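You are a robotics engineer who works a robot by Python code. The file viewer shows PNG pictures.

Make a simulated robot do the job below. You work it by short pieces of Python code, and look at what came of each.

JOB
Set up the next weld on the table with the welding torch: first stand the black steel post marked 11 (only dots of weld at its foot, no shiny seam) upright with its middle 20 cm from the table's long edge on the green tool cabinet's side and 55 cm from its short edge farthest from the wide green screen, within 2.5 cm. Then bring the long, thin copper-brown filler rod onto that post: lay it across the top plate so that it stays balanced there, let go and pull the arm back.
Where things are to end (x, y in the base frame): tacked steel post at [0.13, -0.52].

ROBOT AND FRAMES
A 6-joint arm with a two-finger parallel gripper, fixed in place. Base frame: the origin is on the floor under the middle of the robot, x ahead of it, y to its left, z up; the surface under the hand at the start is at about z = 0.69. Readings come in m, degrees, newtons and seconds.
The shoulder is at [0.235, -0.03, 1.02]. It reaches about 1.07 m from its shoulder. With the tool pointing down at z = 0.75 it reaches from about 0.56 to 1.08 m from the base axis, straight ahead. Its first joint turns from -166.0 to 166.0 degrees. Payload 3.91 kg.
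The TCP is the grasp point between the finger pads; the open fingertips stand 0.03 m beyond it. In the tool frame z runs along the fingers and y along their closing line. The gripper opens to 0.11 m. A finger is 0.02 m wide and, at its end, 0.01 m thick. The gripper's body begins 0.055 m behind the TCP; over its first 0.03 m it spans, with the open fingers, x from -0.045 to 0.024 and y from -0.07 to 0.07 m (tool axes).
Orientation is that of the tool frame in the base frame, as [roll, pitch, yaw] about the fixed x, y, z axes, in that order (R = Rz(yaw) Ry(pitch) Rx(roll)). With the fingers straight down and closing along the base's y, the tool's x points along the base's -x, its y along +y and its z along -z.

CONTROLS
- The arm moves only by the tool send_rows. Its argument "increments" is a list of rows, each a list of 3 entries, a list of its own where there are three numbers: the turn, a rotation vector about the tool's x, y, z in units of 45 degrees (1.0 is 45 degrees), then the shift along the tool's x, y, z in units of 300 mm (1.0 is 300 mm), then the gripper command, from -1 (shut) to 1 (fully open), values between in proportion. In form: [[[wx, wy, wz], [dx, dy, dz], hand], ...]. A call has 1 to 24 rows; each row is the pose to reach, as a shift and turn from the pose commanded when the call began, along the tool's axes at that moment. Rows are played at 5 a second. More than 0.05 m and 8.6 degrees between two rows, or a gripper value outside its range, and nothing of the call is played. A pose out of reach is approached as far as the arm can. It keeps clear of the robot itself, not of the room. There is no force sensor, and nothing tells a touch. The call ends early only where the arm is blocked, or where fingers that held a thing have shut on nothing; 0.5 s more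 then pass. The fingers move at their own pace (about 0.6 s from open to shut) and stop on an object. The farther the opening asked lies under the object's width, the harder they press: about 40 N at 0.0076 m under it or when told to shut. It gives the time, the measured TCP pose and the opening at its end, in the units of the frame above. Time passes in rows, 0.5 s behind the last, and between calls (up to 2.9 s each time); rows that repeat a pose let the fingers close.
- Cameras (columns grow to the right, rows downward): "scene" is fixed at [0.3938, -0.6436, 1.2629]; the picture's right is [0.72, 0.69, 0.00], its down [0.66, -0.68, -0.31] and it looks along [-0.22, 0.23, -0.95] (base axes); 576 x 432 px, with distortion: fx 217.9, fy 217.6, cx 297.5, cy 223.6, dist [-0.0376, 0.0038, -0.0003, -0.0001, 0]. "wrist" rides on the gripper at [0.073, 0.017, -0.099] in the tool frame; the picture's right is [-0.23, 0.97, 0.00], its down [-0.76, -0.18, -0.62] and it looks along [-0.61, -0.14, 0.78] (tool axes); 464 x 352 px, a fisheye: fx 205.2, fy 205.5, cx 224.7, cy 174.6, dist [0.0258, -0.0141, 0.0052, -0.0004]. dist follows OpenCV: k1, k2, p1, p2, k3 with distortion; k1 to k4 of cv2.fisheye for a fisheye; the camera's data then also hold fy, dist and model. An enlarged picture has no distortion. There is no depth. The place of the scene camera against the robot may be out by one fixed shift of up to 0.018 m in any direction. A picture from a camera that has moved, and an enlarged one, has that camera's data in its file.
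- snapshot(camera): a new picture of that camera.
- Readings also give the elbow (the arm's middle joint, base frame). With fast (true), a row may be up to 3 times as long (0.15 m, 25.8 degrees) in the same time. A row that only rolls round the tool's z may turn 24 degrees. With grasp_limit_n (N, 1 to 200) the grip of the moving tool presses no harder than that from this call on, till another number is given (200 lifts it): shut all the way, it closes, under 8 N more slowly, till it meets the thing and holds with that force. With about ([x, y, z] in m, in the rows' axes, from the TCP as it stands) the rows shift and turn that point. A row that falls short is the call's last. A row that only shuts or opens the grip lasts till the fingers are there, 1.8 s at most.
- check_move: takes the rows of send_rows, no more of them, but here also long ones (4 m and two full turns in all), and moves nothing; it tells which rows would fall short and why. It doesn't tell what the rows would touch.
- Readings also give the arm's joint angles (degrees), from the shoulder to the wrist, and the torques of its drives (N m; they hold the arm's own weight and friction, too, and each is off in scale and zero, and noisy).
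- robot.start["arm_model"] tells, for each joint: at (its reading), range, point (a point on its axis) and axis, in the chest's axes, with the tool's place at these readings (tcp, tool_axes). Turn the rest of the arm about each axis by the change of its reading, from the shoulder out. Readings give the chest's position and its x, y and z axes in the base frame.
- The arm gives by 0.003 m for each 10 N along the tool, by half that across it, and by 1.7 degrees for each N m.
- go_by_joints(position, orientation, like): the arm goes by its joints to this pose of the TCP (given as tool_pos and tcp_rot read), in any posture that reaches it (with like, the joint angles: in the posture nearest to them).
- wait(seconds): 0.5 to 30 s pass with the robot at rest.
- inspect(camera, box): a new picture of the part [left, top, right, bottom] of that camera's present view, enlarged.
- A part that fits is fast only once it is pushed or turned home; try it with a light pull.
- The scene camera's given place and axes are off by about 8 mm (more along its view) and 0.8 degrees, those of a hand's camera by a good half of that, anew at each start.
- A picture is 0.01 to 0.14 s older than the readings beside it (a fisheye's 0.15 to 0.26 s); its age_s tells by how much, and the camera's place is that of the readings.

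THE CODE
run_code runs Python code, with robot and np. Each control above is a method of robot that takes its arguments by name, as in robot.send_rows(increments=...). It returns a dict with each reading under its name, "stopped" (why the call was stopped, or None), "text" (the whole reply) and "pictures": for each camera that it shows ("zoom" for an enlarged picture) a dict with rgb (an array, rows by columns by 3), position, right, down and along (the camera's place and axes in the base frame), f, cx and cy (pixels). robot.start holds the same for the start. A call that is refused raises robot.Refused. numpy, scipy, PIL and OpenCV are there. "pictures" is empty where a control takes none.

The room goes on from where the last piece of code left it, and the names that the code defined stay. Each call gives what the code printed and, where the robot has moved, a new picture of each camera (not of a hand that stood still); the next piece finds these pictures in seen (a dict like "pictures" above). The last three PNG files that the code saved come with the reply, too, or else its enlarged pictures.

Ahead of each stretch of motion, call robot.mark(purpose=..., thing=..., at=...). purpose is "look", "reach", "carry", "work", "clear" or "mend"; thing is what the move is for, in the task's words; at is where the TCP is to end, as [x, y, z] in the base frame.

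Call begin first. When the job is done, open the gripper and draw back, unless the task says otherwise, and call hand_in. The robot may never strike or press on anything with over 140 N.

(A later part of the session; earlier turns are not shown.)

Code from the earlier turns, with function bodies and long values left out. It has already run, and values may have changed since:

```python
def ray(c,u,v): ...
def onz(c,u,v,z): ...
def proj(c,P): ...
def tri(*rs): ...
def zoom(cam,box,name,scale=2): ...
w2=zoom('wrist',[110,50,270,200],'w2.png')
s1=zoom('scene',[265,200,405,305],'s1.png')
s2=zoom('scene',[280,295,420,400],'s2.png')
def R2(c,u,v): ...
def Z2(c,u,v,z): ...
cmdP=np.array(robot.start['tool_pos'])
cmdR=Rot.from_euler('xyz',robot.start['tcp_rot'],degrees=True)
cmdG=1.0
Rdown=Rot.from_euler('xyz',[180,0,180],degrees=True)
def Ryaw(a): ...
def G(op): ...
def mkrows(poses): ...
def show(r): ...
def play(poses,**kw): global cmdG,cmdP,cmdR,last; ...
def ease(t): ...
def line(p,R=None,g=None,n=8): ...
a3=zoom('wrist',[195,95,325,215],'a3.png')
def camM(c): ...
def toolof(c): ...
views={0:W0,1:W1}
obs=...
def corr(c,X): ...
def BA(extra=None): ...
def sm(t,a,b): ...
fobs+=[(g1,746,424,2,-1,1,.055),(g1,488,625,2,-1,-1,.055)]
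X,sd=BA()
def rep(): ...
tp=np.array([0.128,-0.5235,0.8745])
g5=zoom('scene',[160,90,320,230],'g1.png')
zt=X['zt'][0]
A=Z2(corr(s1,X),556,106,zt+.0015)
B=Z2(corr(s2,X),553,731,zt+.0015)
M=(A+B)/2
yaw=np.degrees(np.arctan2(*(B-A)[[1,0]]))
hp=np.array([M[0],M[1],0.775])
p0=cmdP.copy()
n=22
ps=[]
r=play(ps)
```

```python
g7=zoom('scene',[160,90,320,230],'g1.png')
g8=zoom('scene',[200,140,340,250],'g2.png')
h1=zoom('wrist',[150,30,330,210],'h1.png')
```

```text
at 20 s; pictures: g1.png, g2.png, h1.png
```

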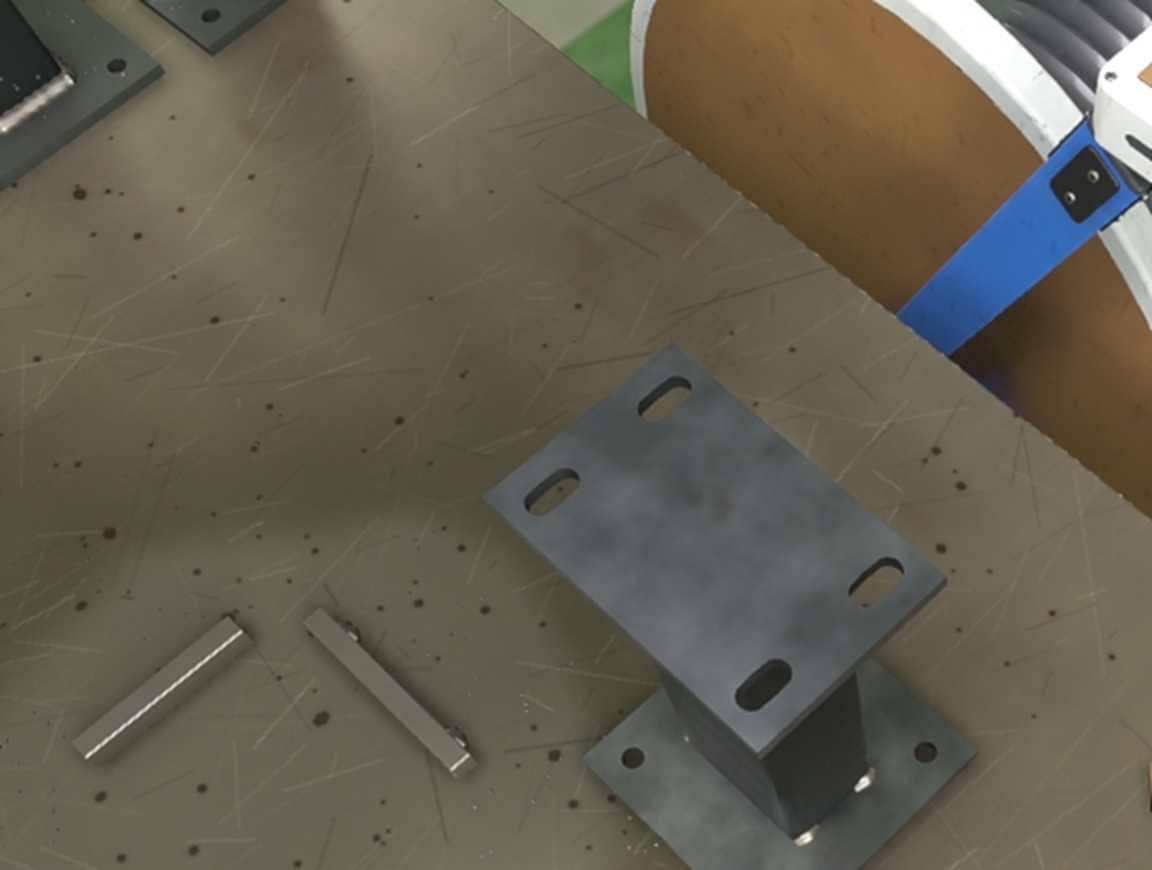

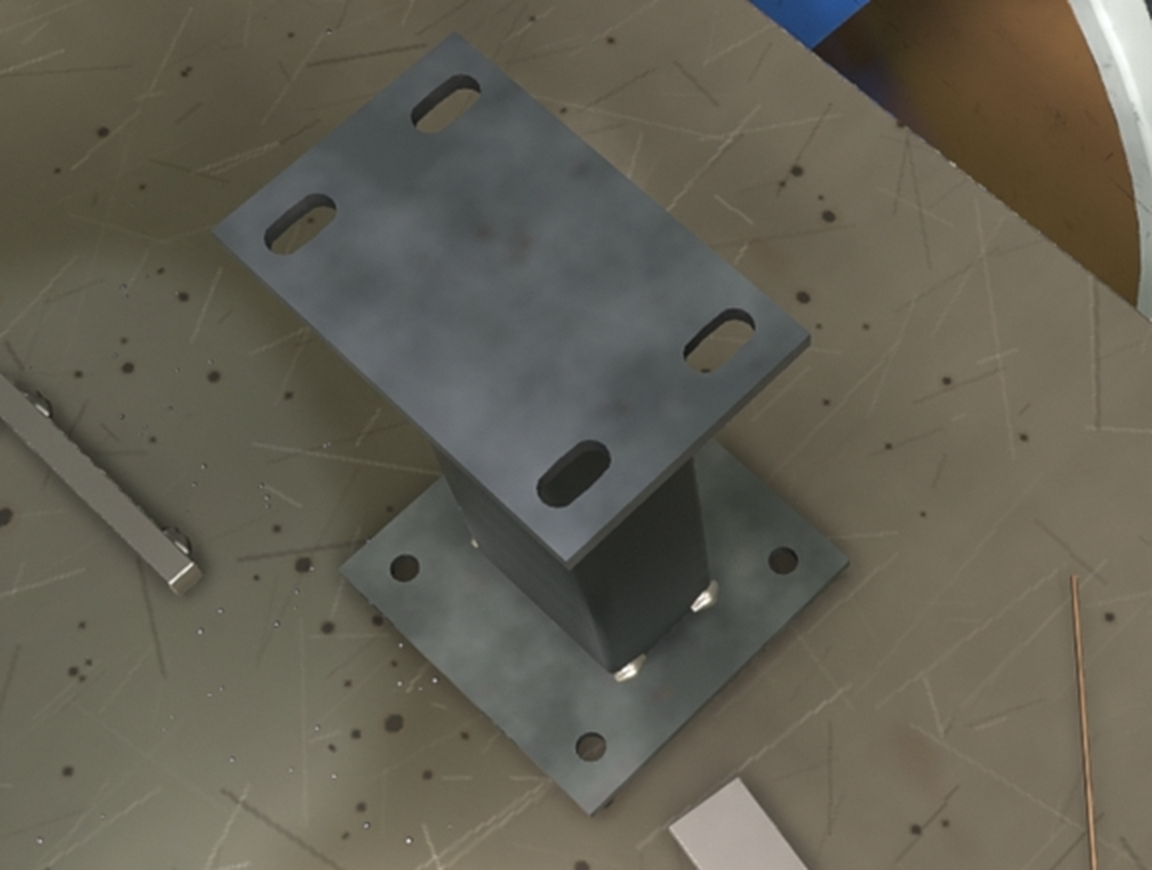

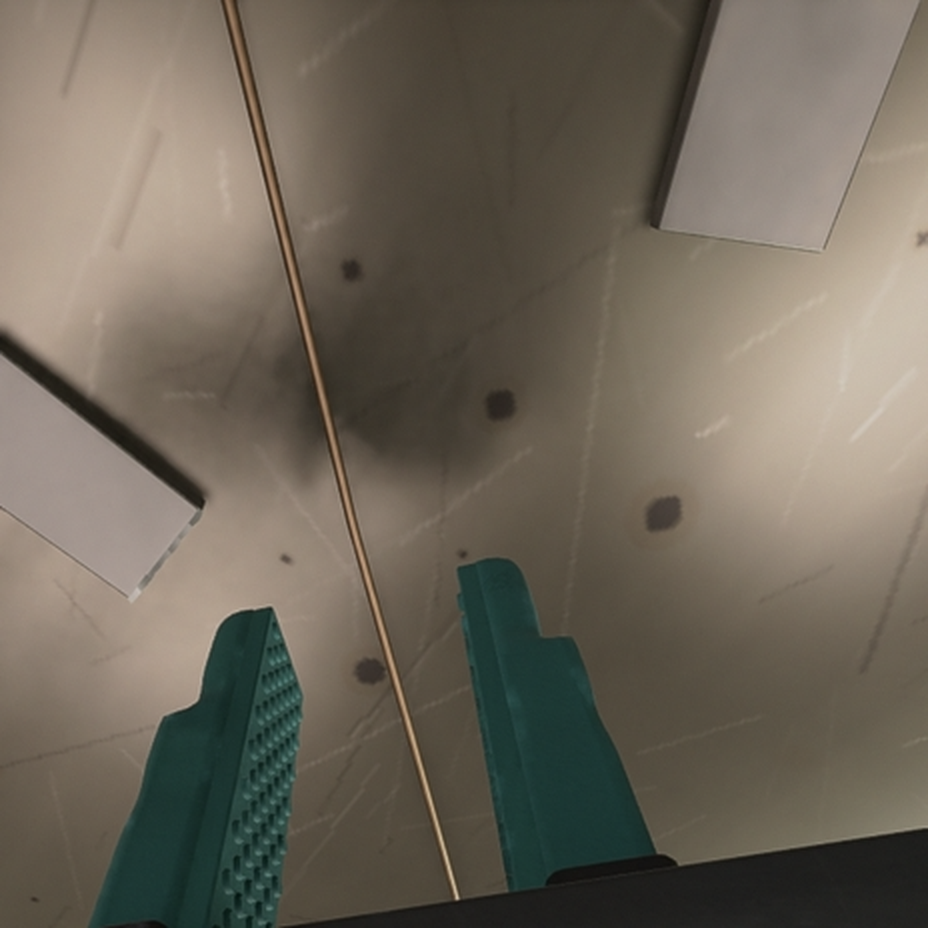

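```python
for z in (g5,g7,g8): z['view']='S'
zb=zt+.006
b=np.array([Z2(corr(g5,X),*p,zb) for p in [(597,662),(883,656),(736,793)]]);print(b,(b[0]+b[1])/2)
b=np.array([Z2(corr(g8,X),*p,zb) for p in [(404,568),(783,560),(591,746)]]);print(b,(b[0]+b[1])/2)
t=np.array([Z2(corr(g8,X),*p,.8864) for p in [(454,32),(810,336),(567,561),(212,231)]]);print(t,t.mean(0),np.linalg.norm(t-np.roll(t,1,0),axis=1))
g9=zoom('scene',[200,140,340,250],'g2.png')
print(np.abs(g9['rgb'].astype(int)-g8['rgb']).mean())
g10=zoom('scene',[300,200,460,340],'g1.png')
print(last['text'])
```

```text
[[ 0.0811 -0.5704  0.692 ]
 [ 0.1778 -0.474   0.692 ]
 [ 0.1771 -0.5706  0.692 ]] [ 0.1294 -0.5222  0.692 ]
[[ 0.1297 -0.5919  0.692 ]
 [ 0.2265 -0.4955  0.692 ]
 [ 0.226  -0.5918  0.692 ]] [ 0.1781 -0.5437  0.692 ]
[[ 0.1129 -0.5014  0.8864]
 [ 0.2436 -0.502   0.8864]
 [ 0.243  -0.5856  0.8864]
 [ 0.1127 -0.5852  0.8864]] [ 0.1781 -0.5435  0.8864] [0.0838 0.1307 0.0836 0.1303]
0.8124707322264794
time: 20.4
tool_pos: [0.4574, -0.5732, 0.7729]
tcp_rot: [-179.7, 0.1, 135.3]
opening: 0.0307
joint angles: [67.7, 41.3, 0.0, 105.4, -0.2, 33.1, -22.8]
joint torques: [-0.49, -30.35, -0.33, -7.36, 0.01, -0.02, -0.07]
elbow: [0.3554, -0.3224, 1.3121]
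joints allow a turn about the tool's z of: [190.0, -150.0]
chest position: [0.2348, -0.0006, 1.0197]
chest axes: [[1.0, 0.0, -0.0001], [0.0, 1.0, 0.0001], [0.0001, -0.0001, 1.0]]
at 20 s; pictures: g2.png, g1.png
```

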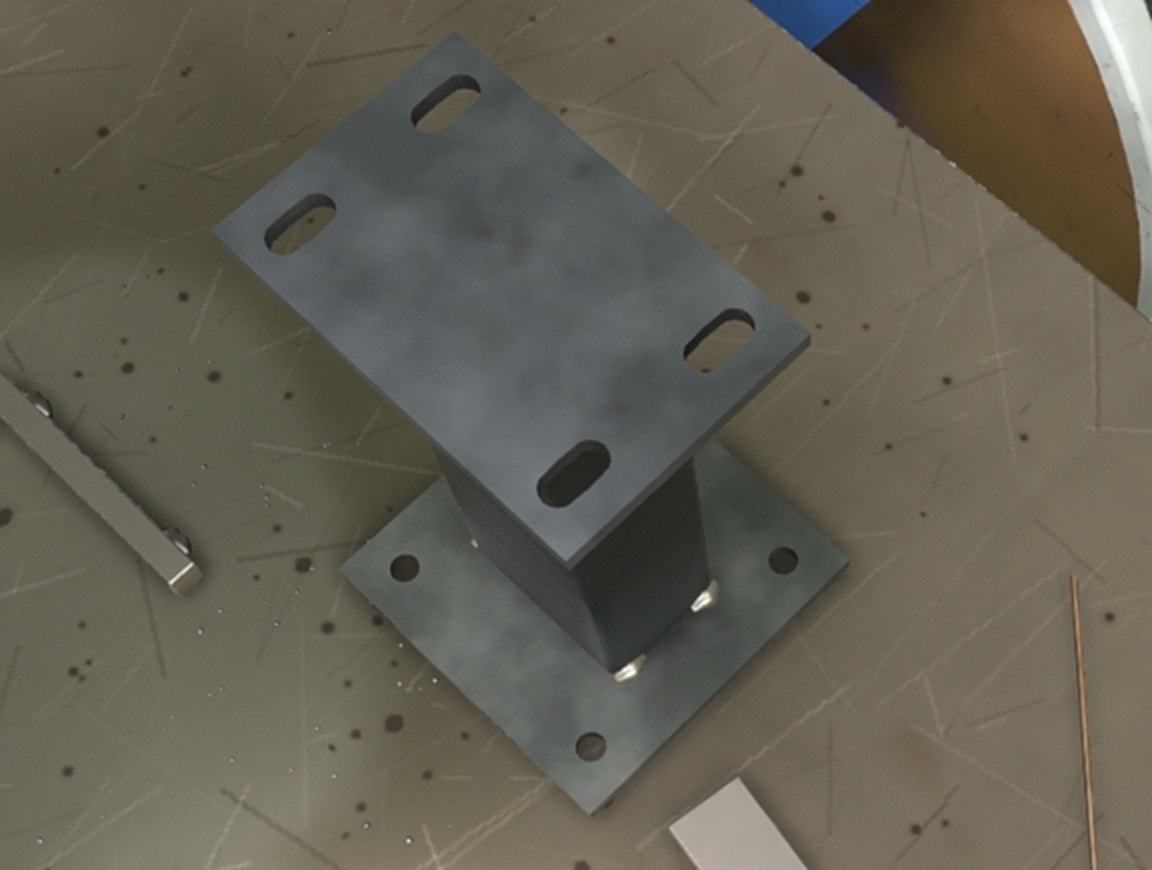

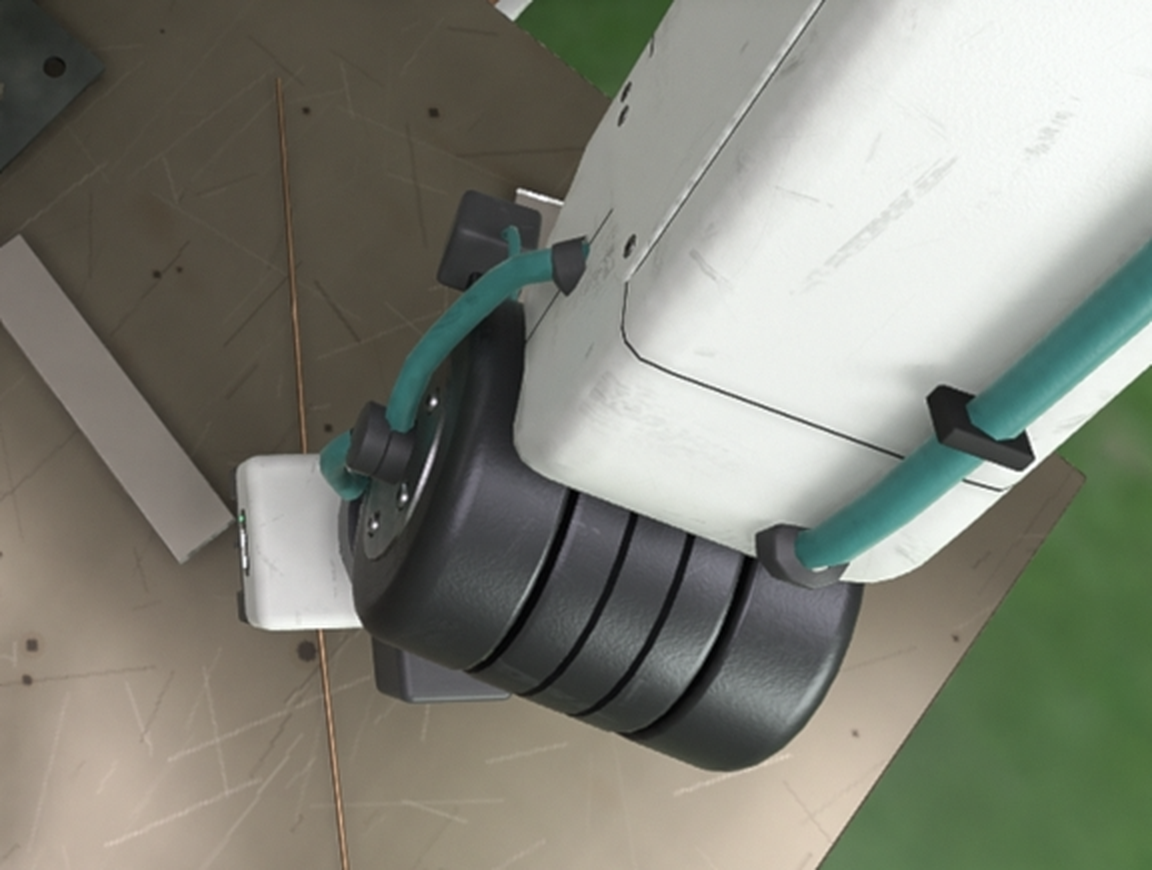

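```python
gp2=np.array([0.178,-0.5447,0.877])
p0=cmdP.copy();g0=cmdG;n=23;ps=[]
for i in range(1,n+1):
    t=i/n;s=sm(t,.07,.74)
    z=p0[2]+(0.96-p0[2])*sm(t,0,.45)+(gp2[2]-0.96)*sm(t,.62,1)
    p=np.r_[p0[:2]+(gp2-p0)[:2]*s,z];ps.append((p,Ryaw(yaw*(1-sm(t,.07,.66))),g0+(1-g0)*sm(t,.15,.45)))
print(np.array([np.r_[p[0],p[2]] for p in ps]))
print(robot.check_move(increments=mkrows(ps))['text'])
robot.mark(purpose='mend',thing='tacked steel post marked 11',at=gp2.tolist())
r=play(ps)
k1=zoom('scene',[200,140,340,250],'g1.png')
k2=zoom('wrist',[100,40,380,300],'g2.png')
```

```text
[[ 0.4562 -0.5741  0.7792 -0.4545]
 [ 0.4558 -0.574   0.7915 -0.4545]
 [ 0.4507 -0.5735  0.8108 -0.4545]
 [ 0.44   -0.5724  0.8352 -0.4319]
 [ 0.4243 -0.5707  0.8626 -0.2808]
 [ 0.4041 -0.5686  0.8904 -0.017 ]
 [ 0.3804 -0.5661  0.9162  0.3058]
 [ 0.354  -0.5633  0.9374  0.6219]
 [ 0.326  -0.5603  0.9523  0.8669]
 [ 0.2977 -0.5573  0.9595  0.9908]
 [ 0.2703 -0.5544  0.96    1.    ]
 [ 0.2447 -0.5517  0.96    1.    ]
 [ 0.2222 -0.5494  0.96    1.    ]
 [ 0.2035 -0.5474  0.96    1.    ]
 [ 0.1896 -0.5459  0.9585  1.    ]
 [ 0.181  -0.545   0.9521  1.    ]
 [ 0.178  -0.5447  0.9414  1.    ]
 [ 0.178  -0.5447  0.9278  1.    ]
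 [ 0.178  -0.5447  0.913   1.    ]
 [ 0.178  -0.5447  0.8989  1.    ]
 [ 0.178  -0.5447  0.8873  1.    ]
 [ 0.178  -0.5447  0.8797  1.    ]
 [ 0.178  -0.5447  0.877   1.    ]]
every row is in reach
stopped None
time 25.3
tool_pos [0.1786, -0.5445, 0.8765]
tcp_rot [179.7, 0.1, 179.7]
opening 0.1101
joint angles [96.3, 24.8, 0.0, 116.9, 0.2, 38.5, -96.2]
joint torques [-0.18, -24.79, -0.59, -8.05, -0.06, -0.02, -0.03]
at 25 s; pictures: scene, wrist, g1.png, g2.png
```

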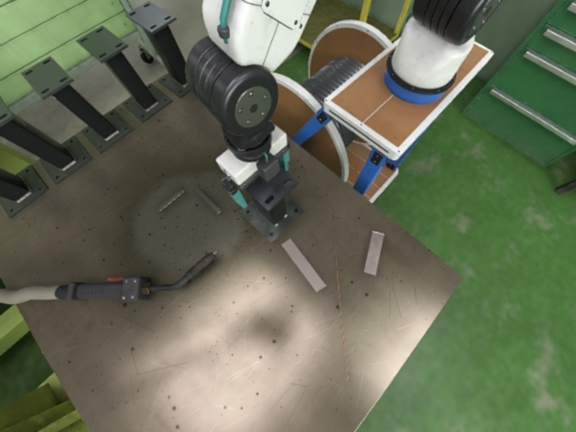

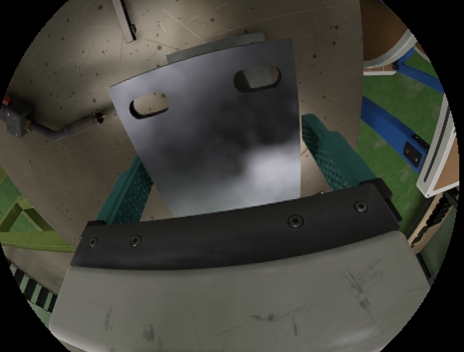

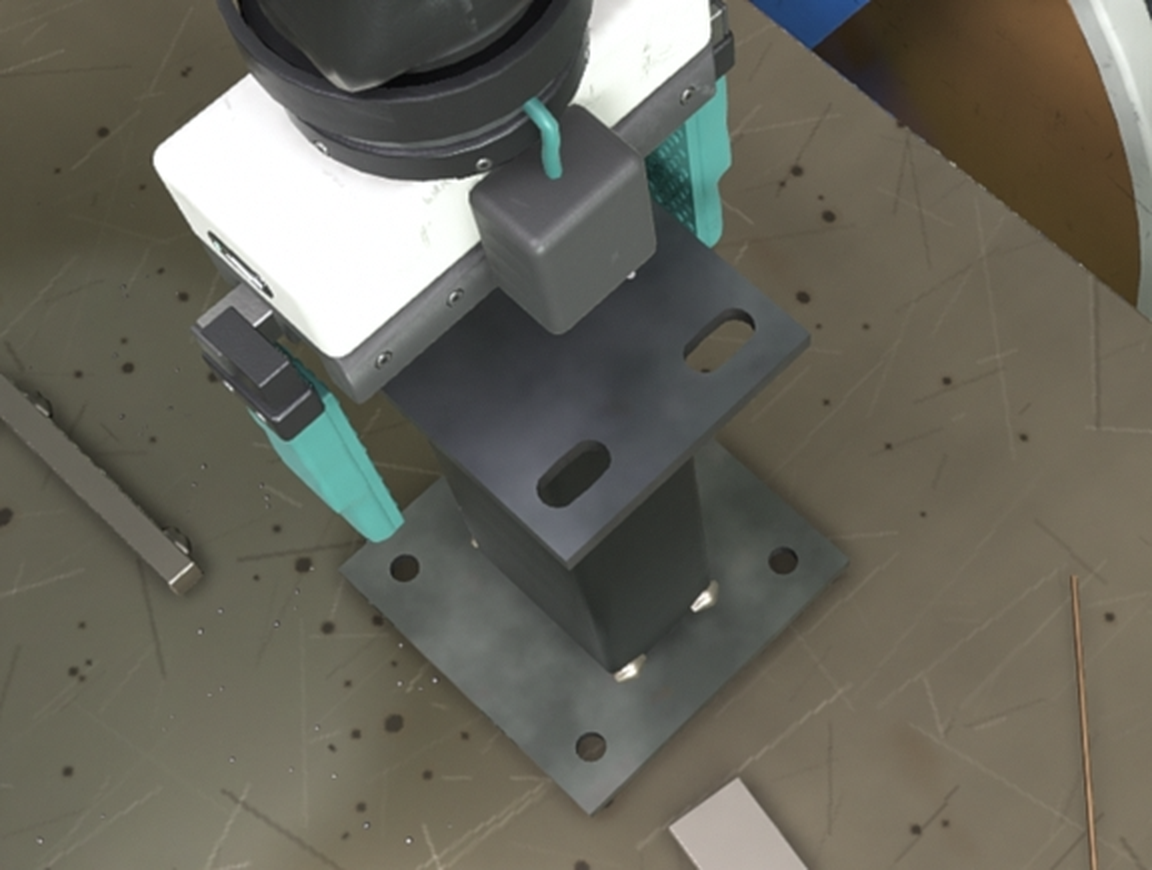

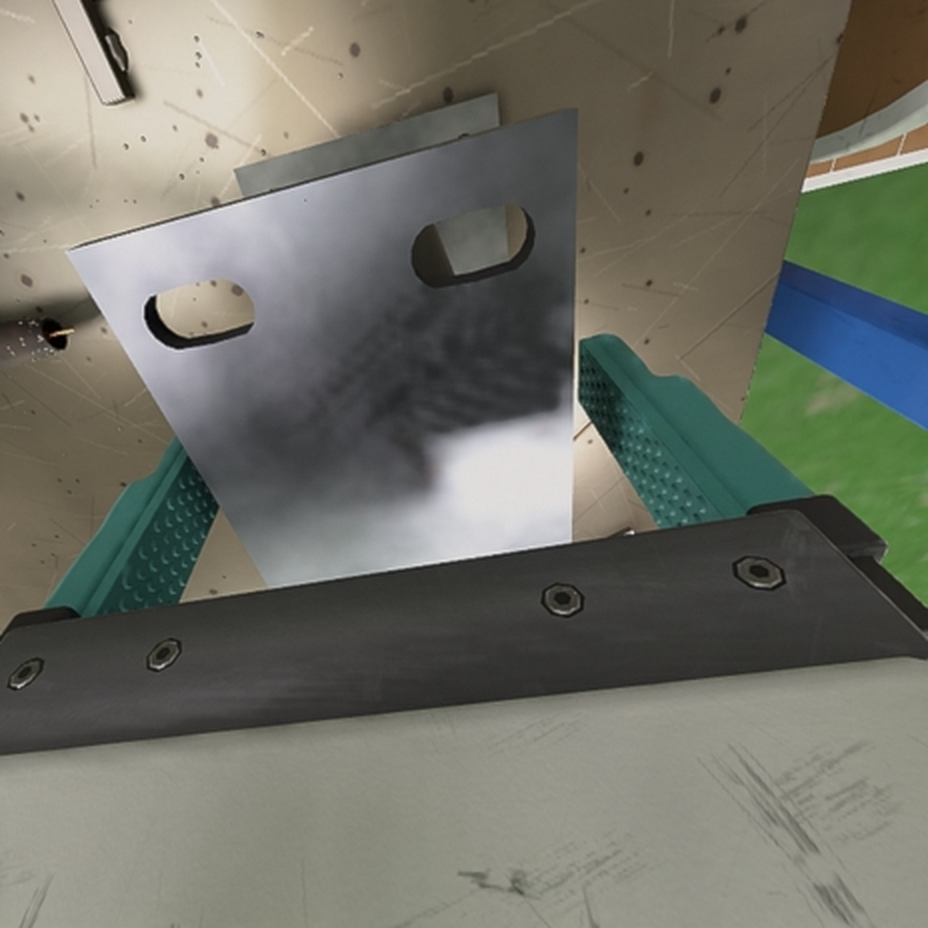

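```python
r=play([(cmdP,cmdR,-1.0)])
assert 0.078<r['opening']<0.088
tp2=np.array([0.1285,-0.5235,0.872])
p0=cmdP.copy();n=14;ps=[]
for i in range(1,n+1):
    t=i/n;s=sm(t,.17,.72)
    z=p0[2]+(0.899-p0[2])*sm(t,0,.33)+(tp2[2]-0.899)*sm(t,.55,1)
    ps.append((np.r_[p0[:2]+(tp2-p0)[:2]*s,z],Rdown,-1.0))
robot.mark(purpose='mend',thing='tacked steel post marked 11',at=tp2.tolist())
r=play(ps)
k3=zoom('scene',[160,90,320,230],'g1.png')
k4=zoom('wrist',[100,40,380,300],'g2.png')
```

```text
stopped None
time 26.5
tool_pos [0.1786, -0.5444, 0.8764]
tcp_rot [179.9, 0.1, -179.9]
opening 0.0836
joint angles [96.3, 24.8, 0.0, 116.9, 0.2, 38.5, -96.5]
joint torques [-0.45, -24.04, -0.35, -8.77, 0.11, 0.11, -0.23]
stopped None
time 29.4
tool_pos [0.1289, -0.5232, 0.8756]
tcp_rot [179.9, 0.1, 180.0]
opening 0.0836
joint angles [102.2, 23.6, 0.0, 118.9, 0.1, 37.6, -102.3]
joint torques [0.5, -27.3, -0.26, -11.5, -0.72, 0.05, 0.08]
at 29 s; pictures: scene, wrist, g1.png, g2.png
```

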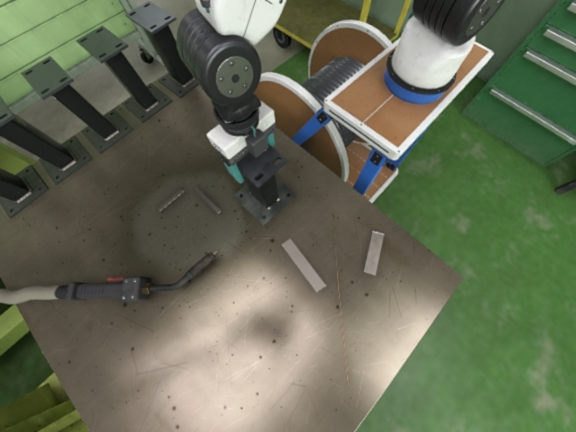

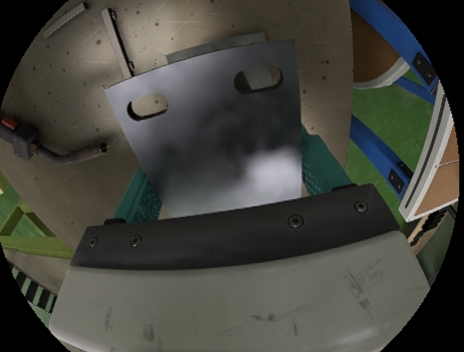

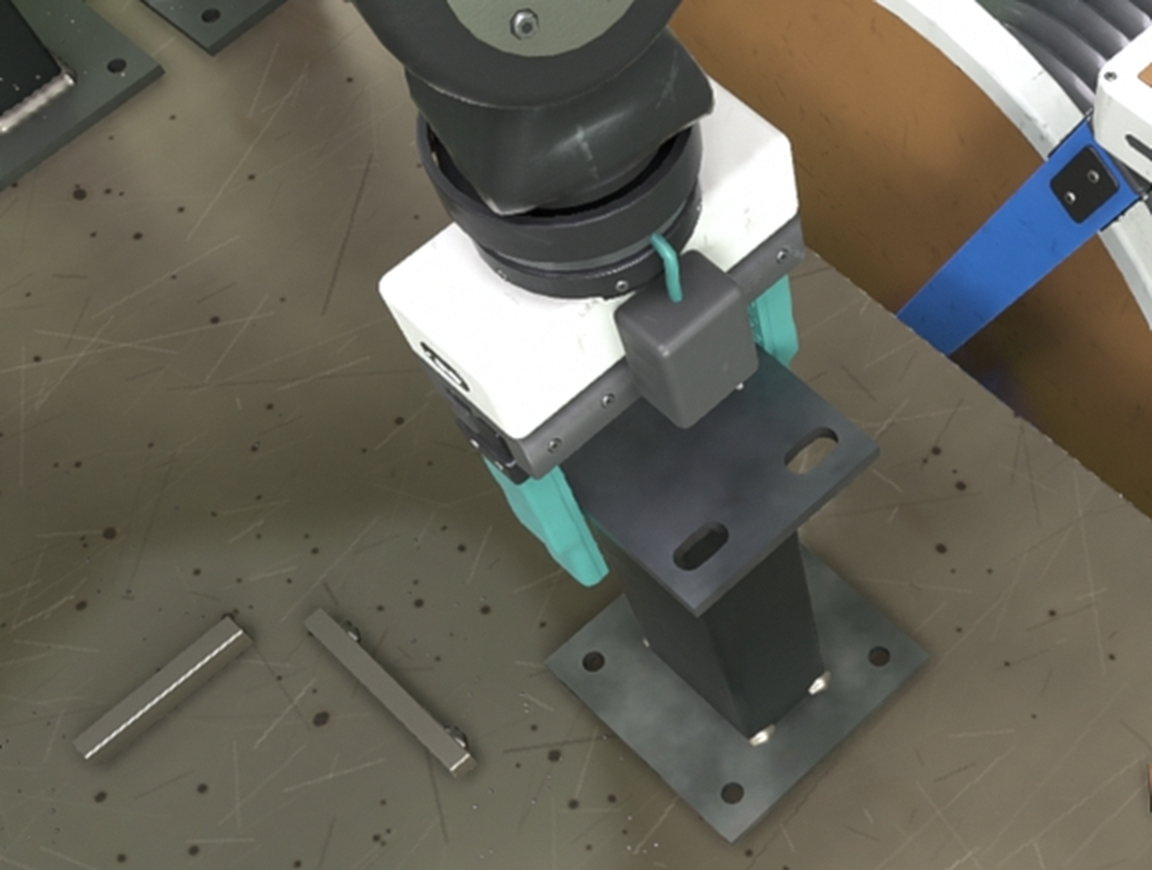

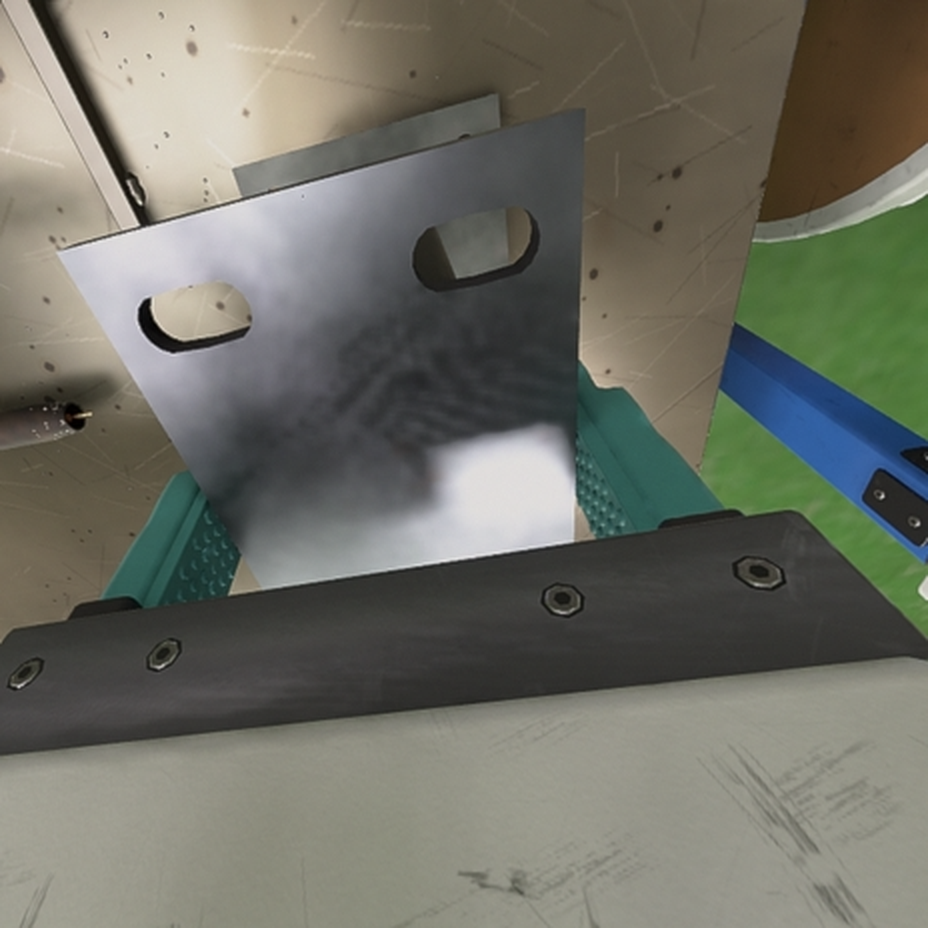

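```python
h1['view']=3;views[3]=h1
obs['T4'].append((h1,500,404));obs['T5'].append((h1,663,513));obs['T6'].append((h1,370,670))
obs['T16']=[(s1,623,577),(w2,372,504),(a3,405,624),(h1,351,269)]
obs['T17']=[(s1,545,758),(w2,289,555),(a3,273,680),(h1,285,558)]
fobs+=[(h1,272,606,3,1,-1,.0152),(h1,457,568,3,1,1,.0152)]
X,sd=BA();rep()
zt=X['zt'][0]
A=Z2(corr(s1,X),556,106,zt+.0015);B=Z2(corr(s2,X),553,731,zt+.0015);M=(A+B)/2
yaw=np.degrees(np.arctan2(*(B-A)[[1,0]]));print(A,B,M,np.linalg.norm(A-B),yaw)
c=corr(h1,X);print(Z2(c,230,0,zt+.0015),Z2(c,456,898,zt+.0015),np.linalg.norm(Z2(c,221,0,zt+.0015)-Z2(c,239,0,zt+.0015)))
robot.mark(purpose='clear',thing='tacked steel post marked 11',at=[0.1285,-0.5235,0.96])
r=play([(cmdP,cmdR,1.0)])
assert r['opening']>0.1
r=play(line([0.1285,-0.5235,0.96],n=5))
k5=zoom('scene',[160,90,320,230],'g1.png')
k6=zoom('wrist',[100,0,380,260],'g2.png')
```

```text
rms 0.6958737728431508 max 2.8042407619180225
S [-0.0094 -0.0124  0.0021 -0.0041 -0.0046 -0.0081] [0.001  0.0009 0.0011 0.0017 0.0019 0.0014]
W [-0.0014  0.0017  0.0022 -0.0042  0.0067  0.0004] [0.0003 0.0006 0.0008 0.0013 0.0014 0.0013]
zt [0.6862] [0.0012]
F [0.0097 0.0007 0.0298] [0.0001 0.0002 0.0009]
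('V', 0) [-0.0005  0.      0.     -0.0006  0.0013 -0.001 ] [0.0004 0.0004 0.0004 0.0008 0.0008 0.0008]
('V', 1) [ 0.0014  0.0005 -0.0003  0.002  -0.0018  0.0008] [0.0004 0.0004 0.0003 0.0008 0.0008 0.0007]
('V', 2) [-0.0007 -0.0006  0.0005 -0.0009  0.0003  0.    ] [0.0004 0.0004 0.0004 0.0009 0.001  0.001 ]
('V', 3) [-0.0002  0.0001 -0.0002  0.0001 -0.     -0.0001] [0.0004 0.0004 0.0004 0.0009 0.0009 0.001 ]
rodA [ 0.3062 -0.4265  0.6881] [0.0005 0.0005 0.0014]
b1 [ 0.0815 -0.7865  0.6908] [0.0007 0.0007 0.0015]
b2 [ 0.0811 -0.656   0.6905] [0.0006 0.0006 0.0015]
b3 [-0.0475 -0.6559  0.6926] [0.0006 0.0006 0.0012]
h1 [ 0.0648 -0.7695  0.6919] [0.0007 0.0007 0.0015]
h2 [ 0.0647 -0.6733  0.6919] [0.0006 0.0006 0.0015]
h3 [-0.0315 -0.6731  0.6921] [0.0007 0.0007 0.0014]
t1 [-0.0479 -0.6795  0.8873] [0.0005 0.0005 0.0011]
t2 [ 0.0807 -0.6789  0.8857] [0.0005 0.0005 0.0012]
t3 [ 0.0812 -0.7634  0.8865] [0.0006 0.0006 0.0012]
t4 [-0.048  -0.7631  0.8865] [0.0005 0.0006 0.0011]
b4 [-0.047  -0.7848  0.6941] [0.0008 0.0007 0.0015]
[ 0.3062 -0.4264  0.6877] [ 0.607  -0.7226  0.6877] [ 0.4566 -0.5745  0.6877] 0.422143821086872 -44.553876199825226
[ 0.3903 -0.5123  0.6877] [ 0.5502 -0.6682  0.6877] 0.0029530201425387354
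stopped None
time 30.4
tool_pos [0.1276, -0.5223, 0.8721]
tcp_rot [179.9, 0.1, 180.0]
opening 0.1099
joint angles [102.2, 24.1, 0.0, 119.1, 0.1, 37.1, -102.3]
joint torques [0.03, -23.9, -0.43, -8.16, 0.01, 0.08, -0.1]
stopped None
time 31.8
tool_pos [0.1295, -0.523, 0.958]
tcp_rot [179.9, 0.1, 180.0]
opening 0.1099
joint angles [102.2, 15.9, 0.0, 116.3, 0.0, 48.0, -102.2]
joint torques [-0.29, -21.11, -0.36, -9.34, -0.01, 0.12, -0.09]
at 32 s; pictures: scene, wrist, g1.png, g2.png
```

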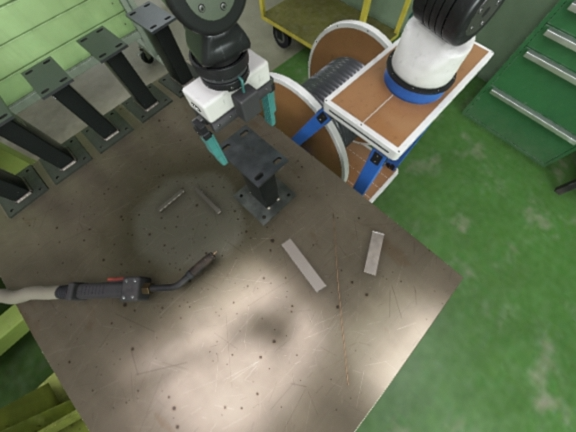

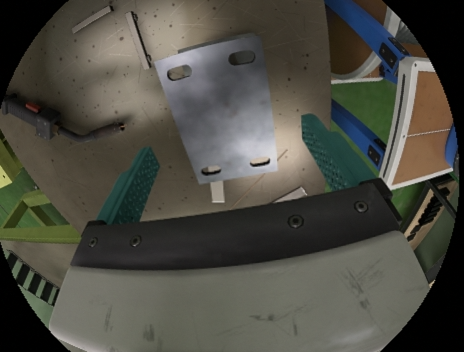

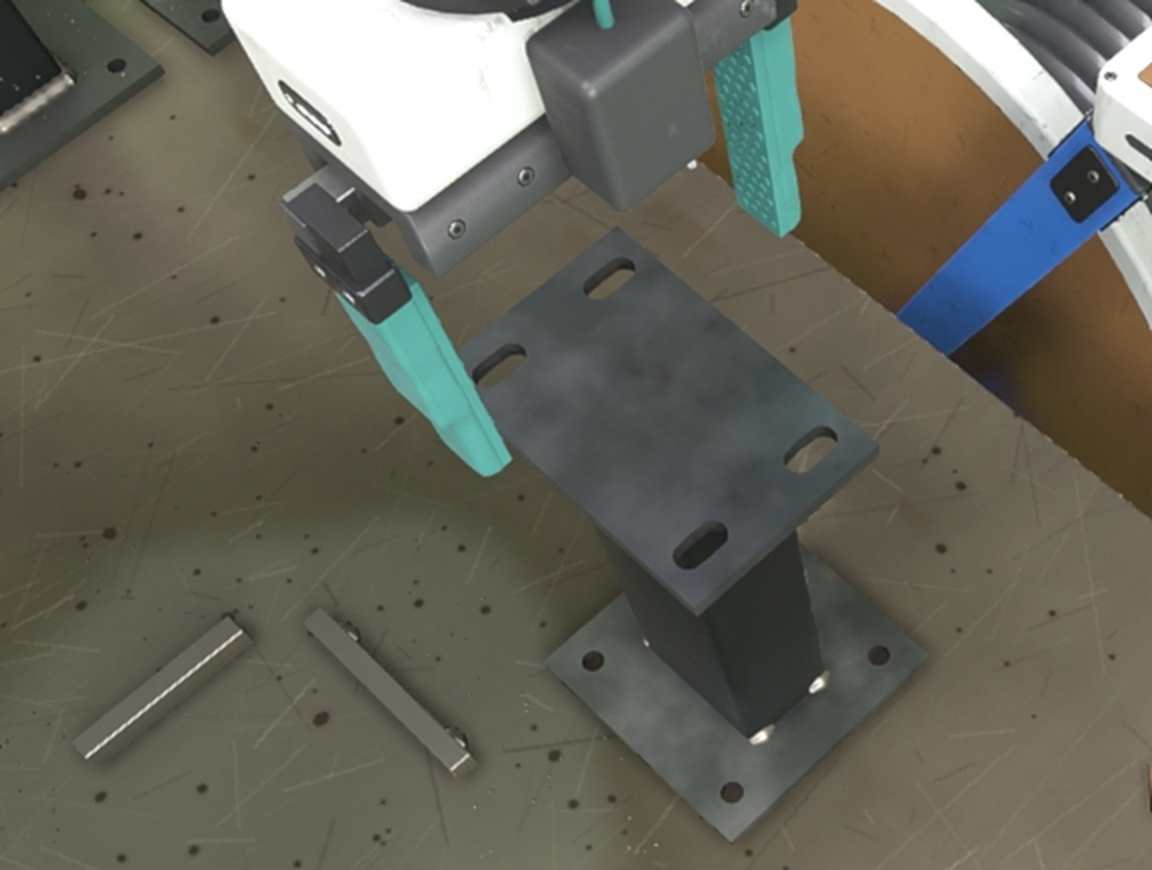

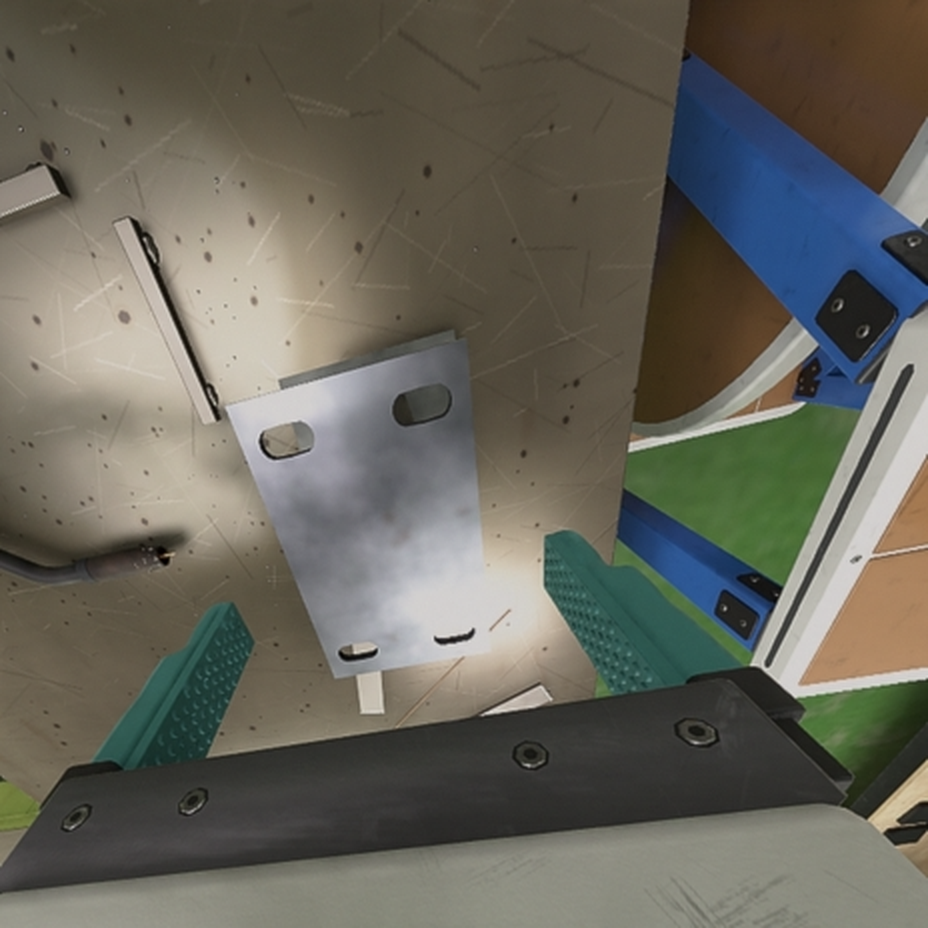

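```python
rp=np.array([M[0]-0.0007,M[1]-0.0012,0.7185])
p0=cmdP.copy();n=24;ps=[]
for i in range(1,n+1):
    t=i/n;s=sm(t,0,.66)
    z=p0[2]+(0.735-p0[2])*sm(t,.28,.85)+(rp[2]-0.735)*sm(t,.72,1)
    ps.append((np.r_[p0[:2]+(rp-p0)[:2]*s,z],Ryaw(yaw*sm(t,.1,.66)),1+(G(0.026)-1)*sm(t,.25,.55)))
print(np.array([np.r_[p[0],p[2]] for p in ps]))
print(robot.check_move(increments=mkrows(ps))['text'])
robot.mark(purpose='reach',thing='copper-brown filler rod',at=rp.tolist())
r=play(ps)
m1=zoom('scene',[160,90,320,230],'g1.png')
m2=zoom('wrist',[180,95,280,195],'g2.png')
m3=zoom('wrist',[140,20,340,220],'g3.png')
```

```text
[[ 0.1317 -0.524   0.96    1.    ]
 [ 0.1412 -0.5255  0.96    1.    ]
 [ 0.1566 -0.528   0.96    1.    ]
 [ 0.1774 -0.5313  0.96    1.    ]
 [ 0.2026 -0.5353  0.96    1.    ]
 [ 0.2314 -0.5399  0.96    1.    ]
 [ 0.2625 -0.5449  0.9598  0.9285]
 [ 0.2948 -0.55    0.9552  0.7272]
 [ 0.327  -0.5551  0.9449  0.434 ]
 [ 0.3578 -0.5601  0.9296  0.1038]
 [ 0.3861 -0.5646  0.9099 -0.2016]
 [ 0.4107 -0.5685  0.8869 -0.425 ]
 [ 0.4306 -0.5717  0.8619 -0.5244]
 [ 0.4451 -0.574   0.8362 -0.5273]
 [ 0.4536 -0.5753  0.811  -0.5273]
 [ 0.4559 -0.5757  0.7877 -0.5273]
 [ 0.4559 -0.5757  0.7676 -0.5273]
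 [ 0.4559 -0.5757  0.7512 -0.5273]
 [ 0.4559 -0.5757  0.7382 -0.5273]
 [ 0.4559 -0.5757  0.7297 -0.5273]
 [ 0.4559 -0.5757  0.7254 -0.5273]
 [ 0.4559 -0.5757  0.7219 -0.5273]
 [ 0.4559 -0.5757  0.7194 -0.5273]
 [ 0.4559 -0.5757  0.7185 -0.5273]]
every row is in reach
stopped None
time 36.7
tool_pos [0.4561, -0.5728, 0.7209]
tcp_rot [179.9, 0.0, 135.5]
opening 0.0258
joint angles [67.8, 47.2, 0.0, 103.9, -0.1, 29.0, -23.3]
joint torques [-0.34, -27.5, -0.42, -6.77, 0.0, -0.48, -0.12]
at 37 s; pictures: scene, wrist, g1.png, g2.png, g3.png
```

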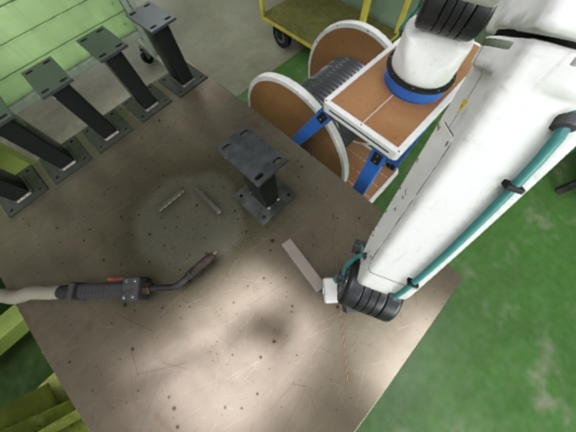

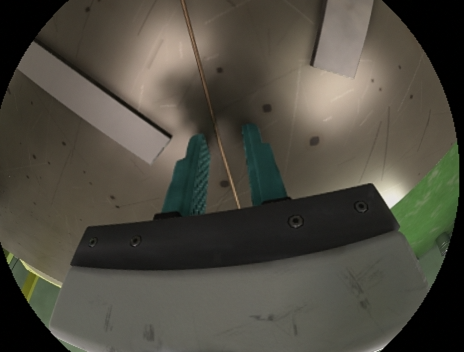

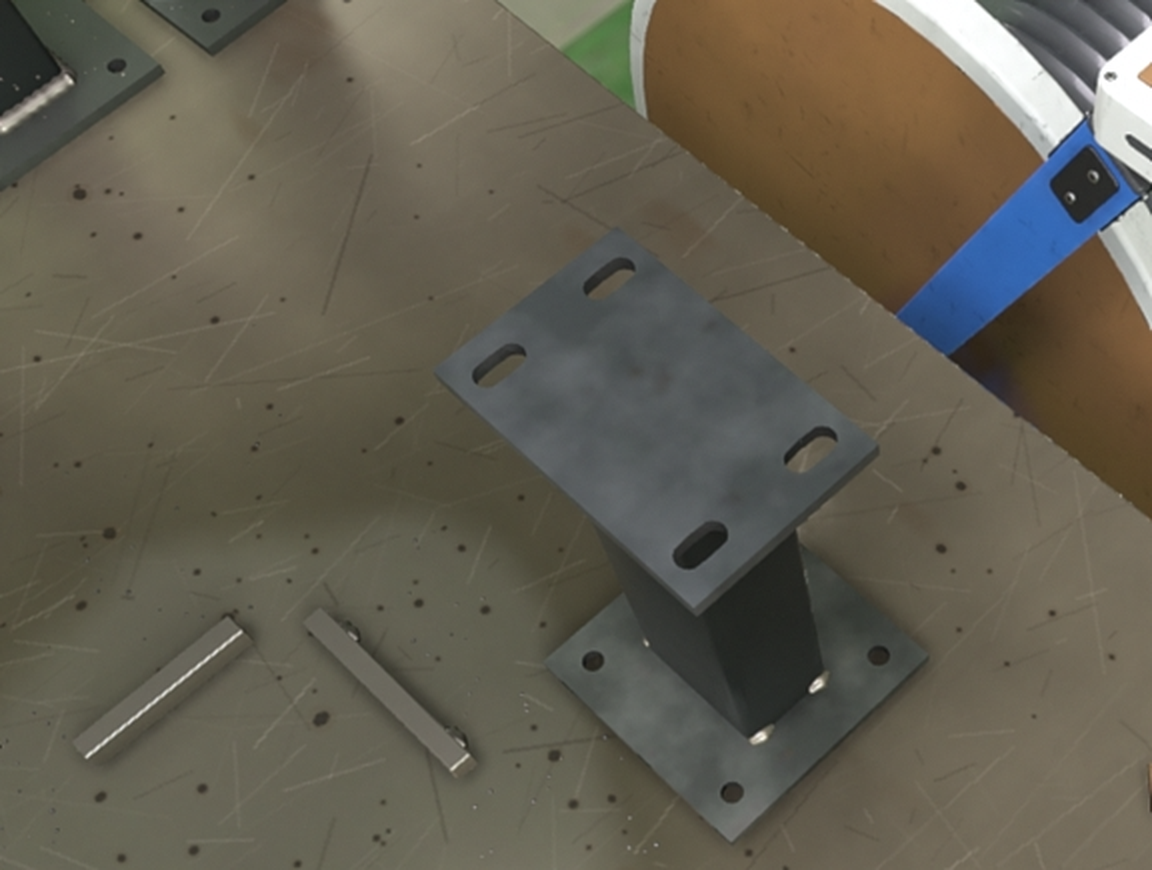

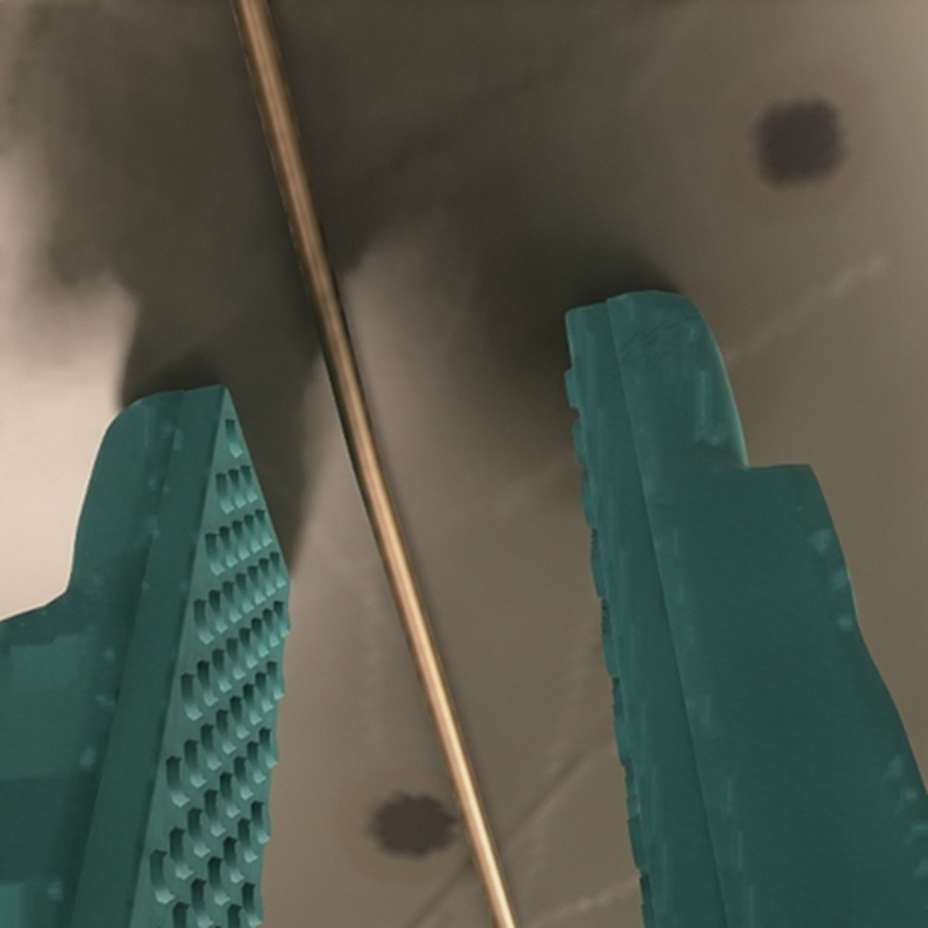

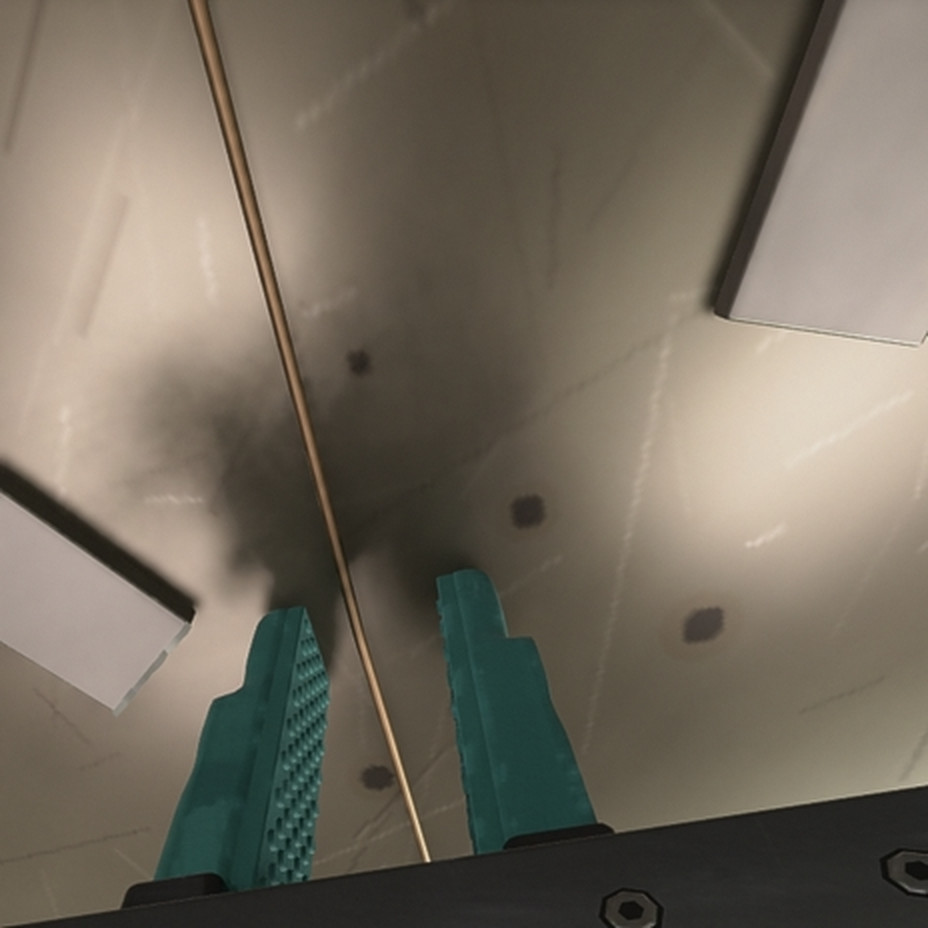

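```python
m1['view']='S';m2['view']=4;m3['view']=4;views[4]=m3
obs['T4'].append((m3,527,510));obs['T5'].append((m3,703,624));obs['T6'].append((m3,377,777));obs['T16'].append((m3,359,362))
fobs+=[(m2,226,384,4,1,-1,.0129),(m2,565,312,4,1,1,.0129),(m2,290,578,4,-1,-1,.0129)]
X,sd=BA()
for k in ('S','W','zt','F',('V',3),('V',4)): print(k,X[k],sd[k])
zt=X['zt'][0]
p,R=toolof(m3);p=p+X[('V',4)][:3];print(p)
c=corr(m3,X)
for q in [(199,0),(427,860)]: print(R.T@(Z2(c,*q,zt+.0015)-p))
A=Z2(corr(s1,X),556,106,zt+.0015);B=Z2(corr(s2,X),553,731,zt+.0015);print(R.T@(A-p),R.T@(B-p))
```

```text
rms 0.7102954490649984 max 3.0158750800203245
S [-0.0095 -0.0121  0.0021 -0.0038 -0.0044 -0.0077] [0.001  0.0009 0.0011 0.0016 0.0017 0.0013]
W [-0.0013  0.0017  0.0023 -0.0046  0.0068  0.0002] [0.0002 0.0006 0.0008 0.0012 0.0013 0.0012]
zt [0.6871] [0.0011]
F [0.0096 0.0007 0.0298] [0.0001 0.0001 0.0009]
('V', 3) [-0.0005  0.0003  0.0002  0.0001  0.0001 -0.0001] [0.0003 0.0003 0.0004 0.0009 0.0009 0.0009]
('V', 4) [ 0.0002 -0.0004 -0.0009 -0.0002 -0.0005  0.0002] [0.0003 0.0004 0.0004 0.0009 0.0009 0.0009]
[ 0.4566 -0.5739  0.7195]
[ 0.0941 -0.0025  0.031 ]
[-0.0724 -0.0033  0.0308]
[ 0.2106 -0.      0.0312] [-0.2108 -0.001   0.0306]
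at 37 s; pictures: none, as the robot has not moved
```

```python
q=cmdP+[-0.0007,-0.0007,0.0012]
r=play([(q,cmdR,-1.0)]*5)
rodgrip=dict(r)
n1=zoom('wrist',[180,95,280,195],'g2.png')
```

```text
stopped None
time 37.8
tool_pos [0.4564, -0.5752, 0.7201]
tcp_rot [179.9, 0.1, 135.5]
opening 0.0027
joint angles [67.9, 47.2, 0.0, 103.8, 0.0, 28.9, -23.5]
joint torques [0.44, -29.01, -0.58, -6.0, -0.18, 0.11, -0.05]
at 38 s; pictures: scene, wrist, g2.png
```

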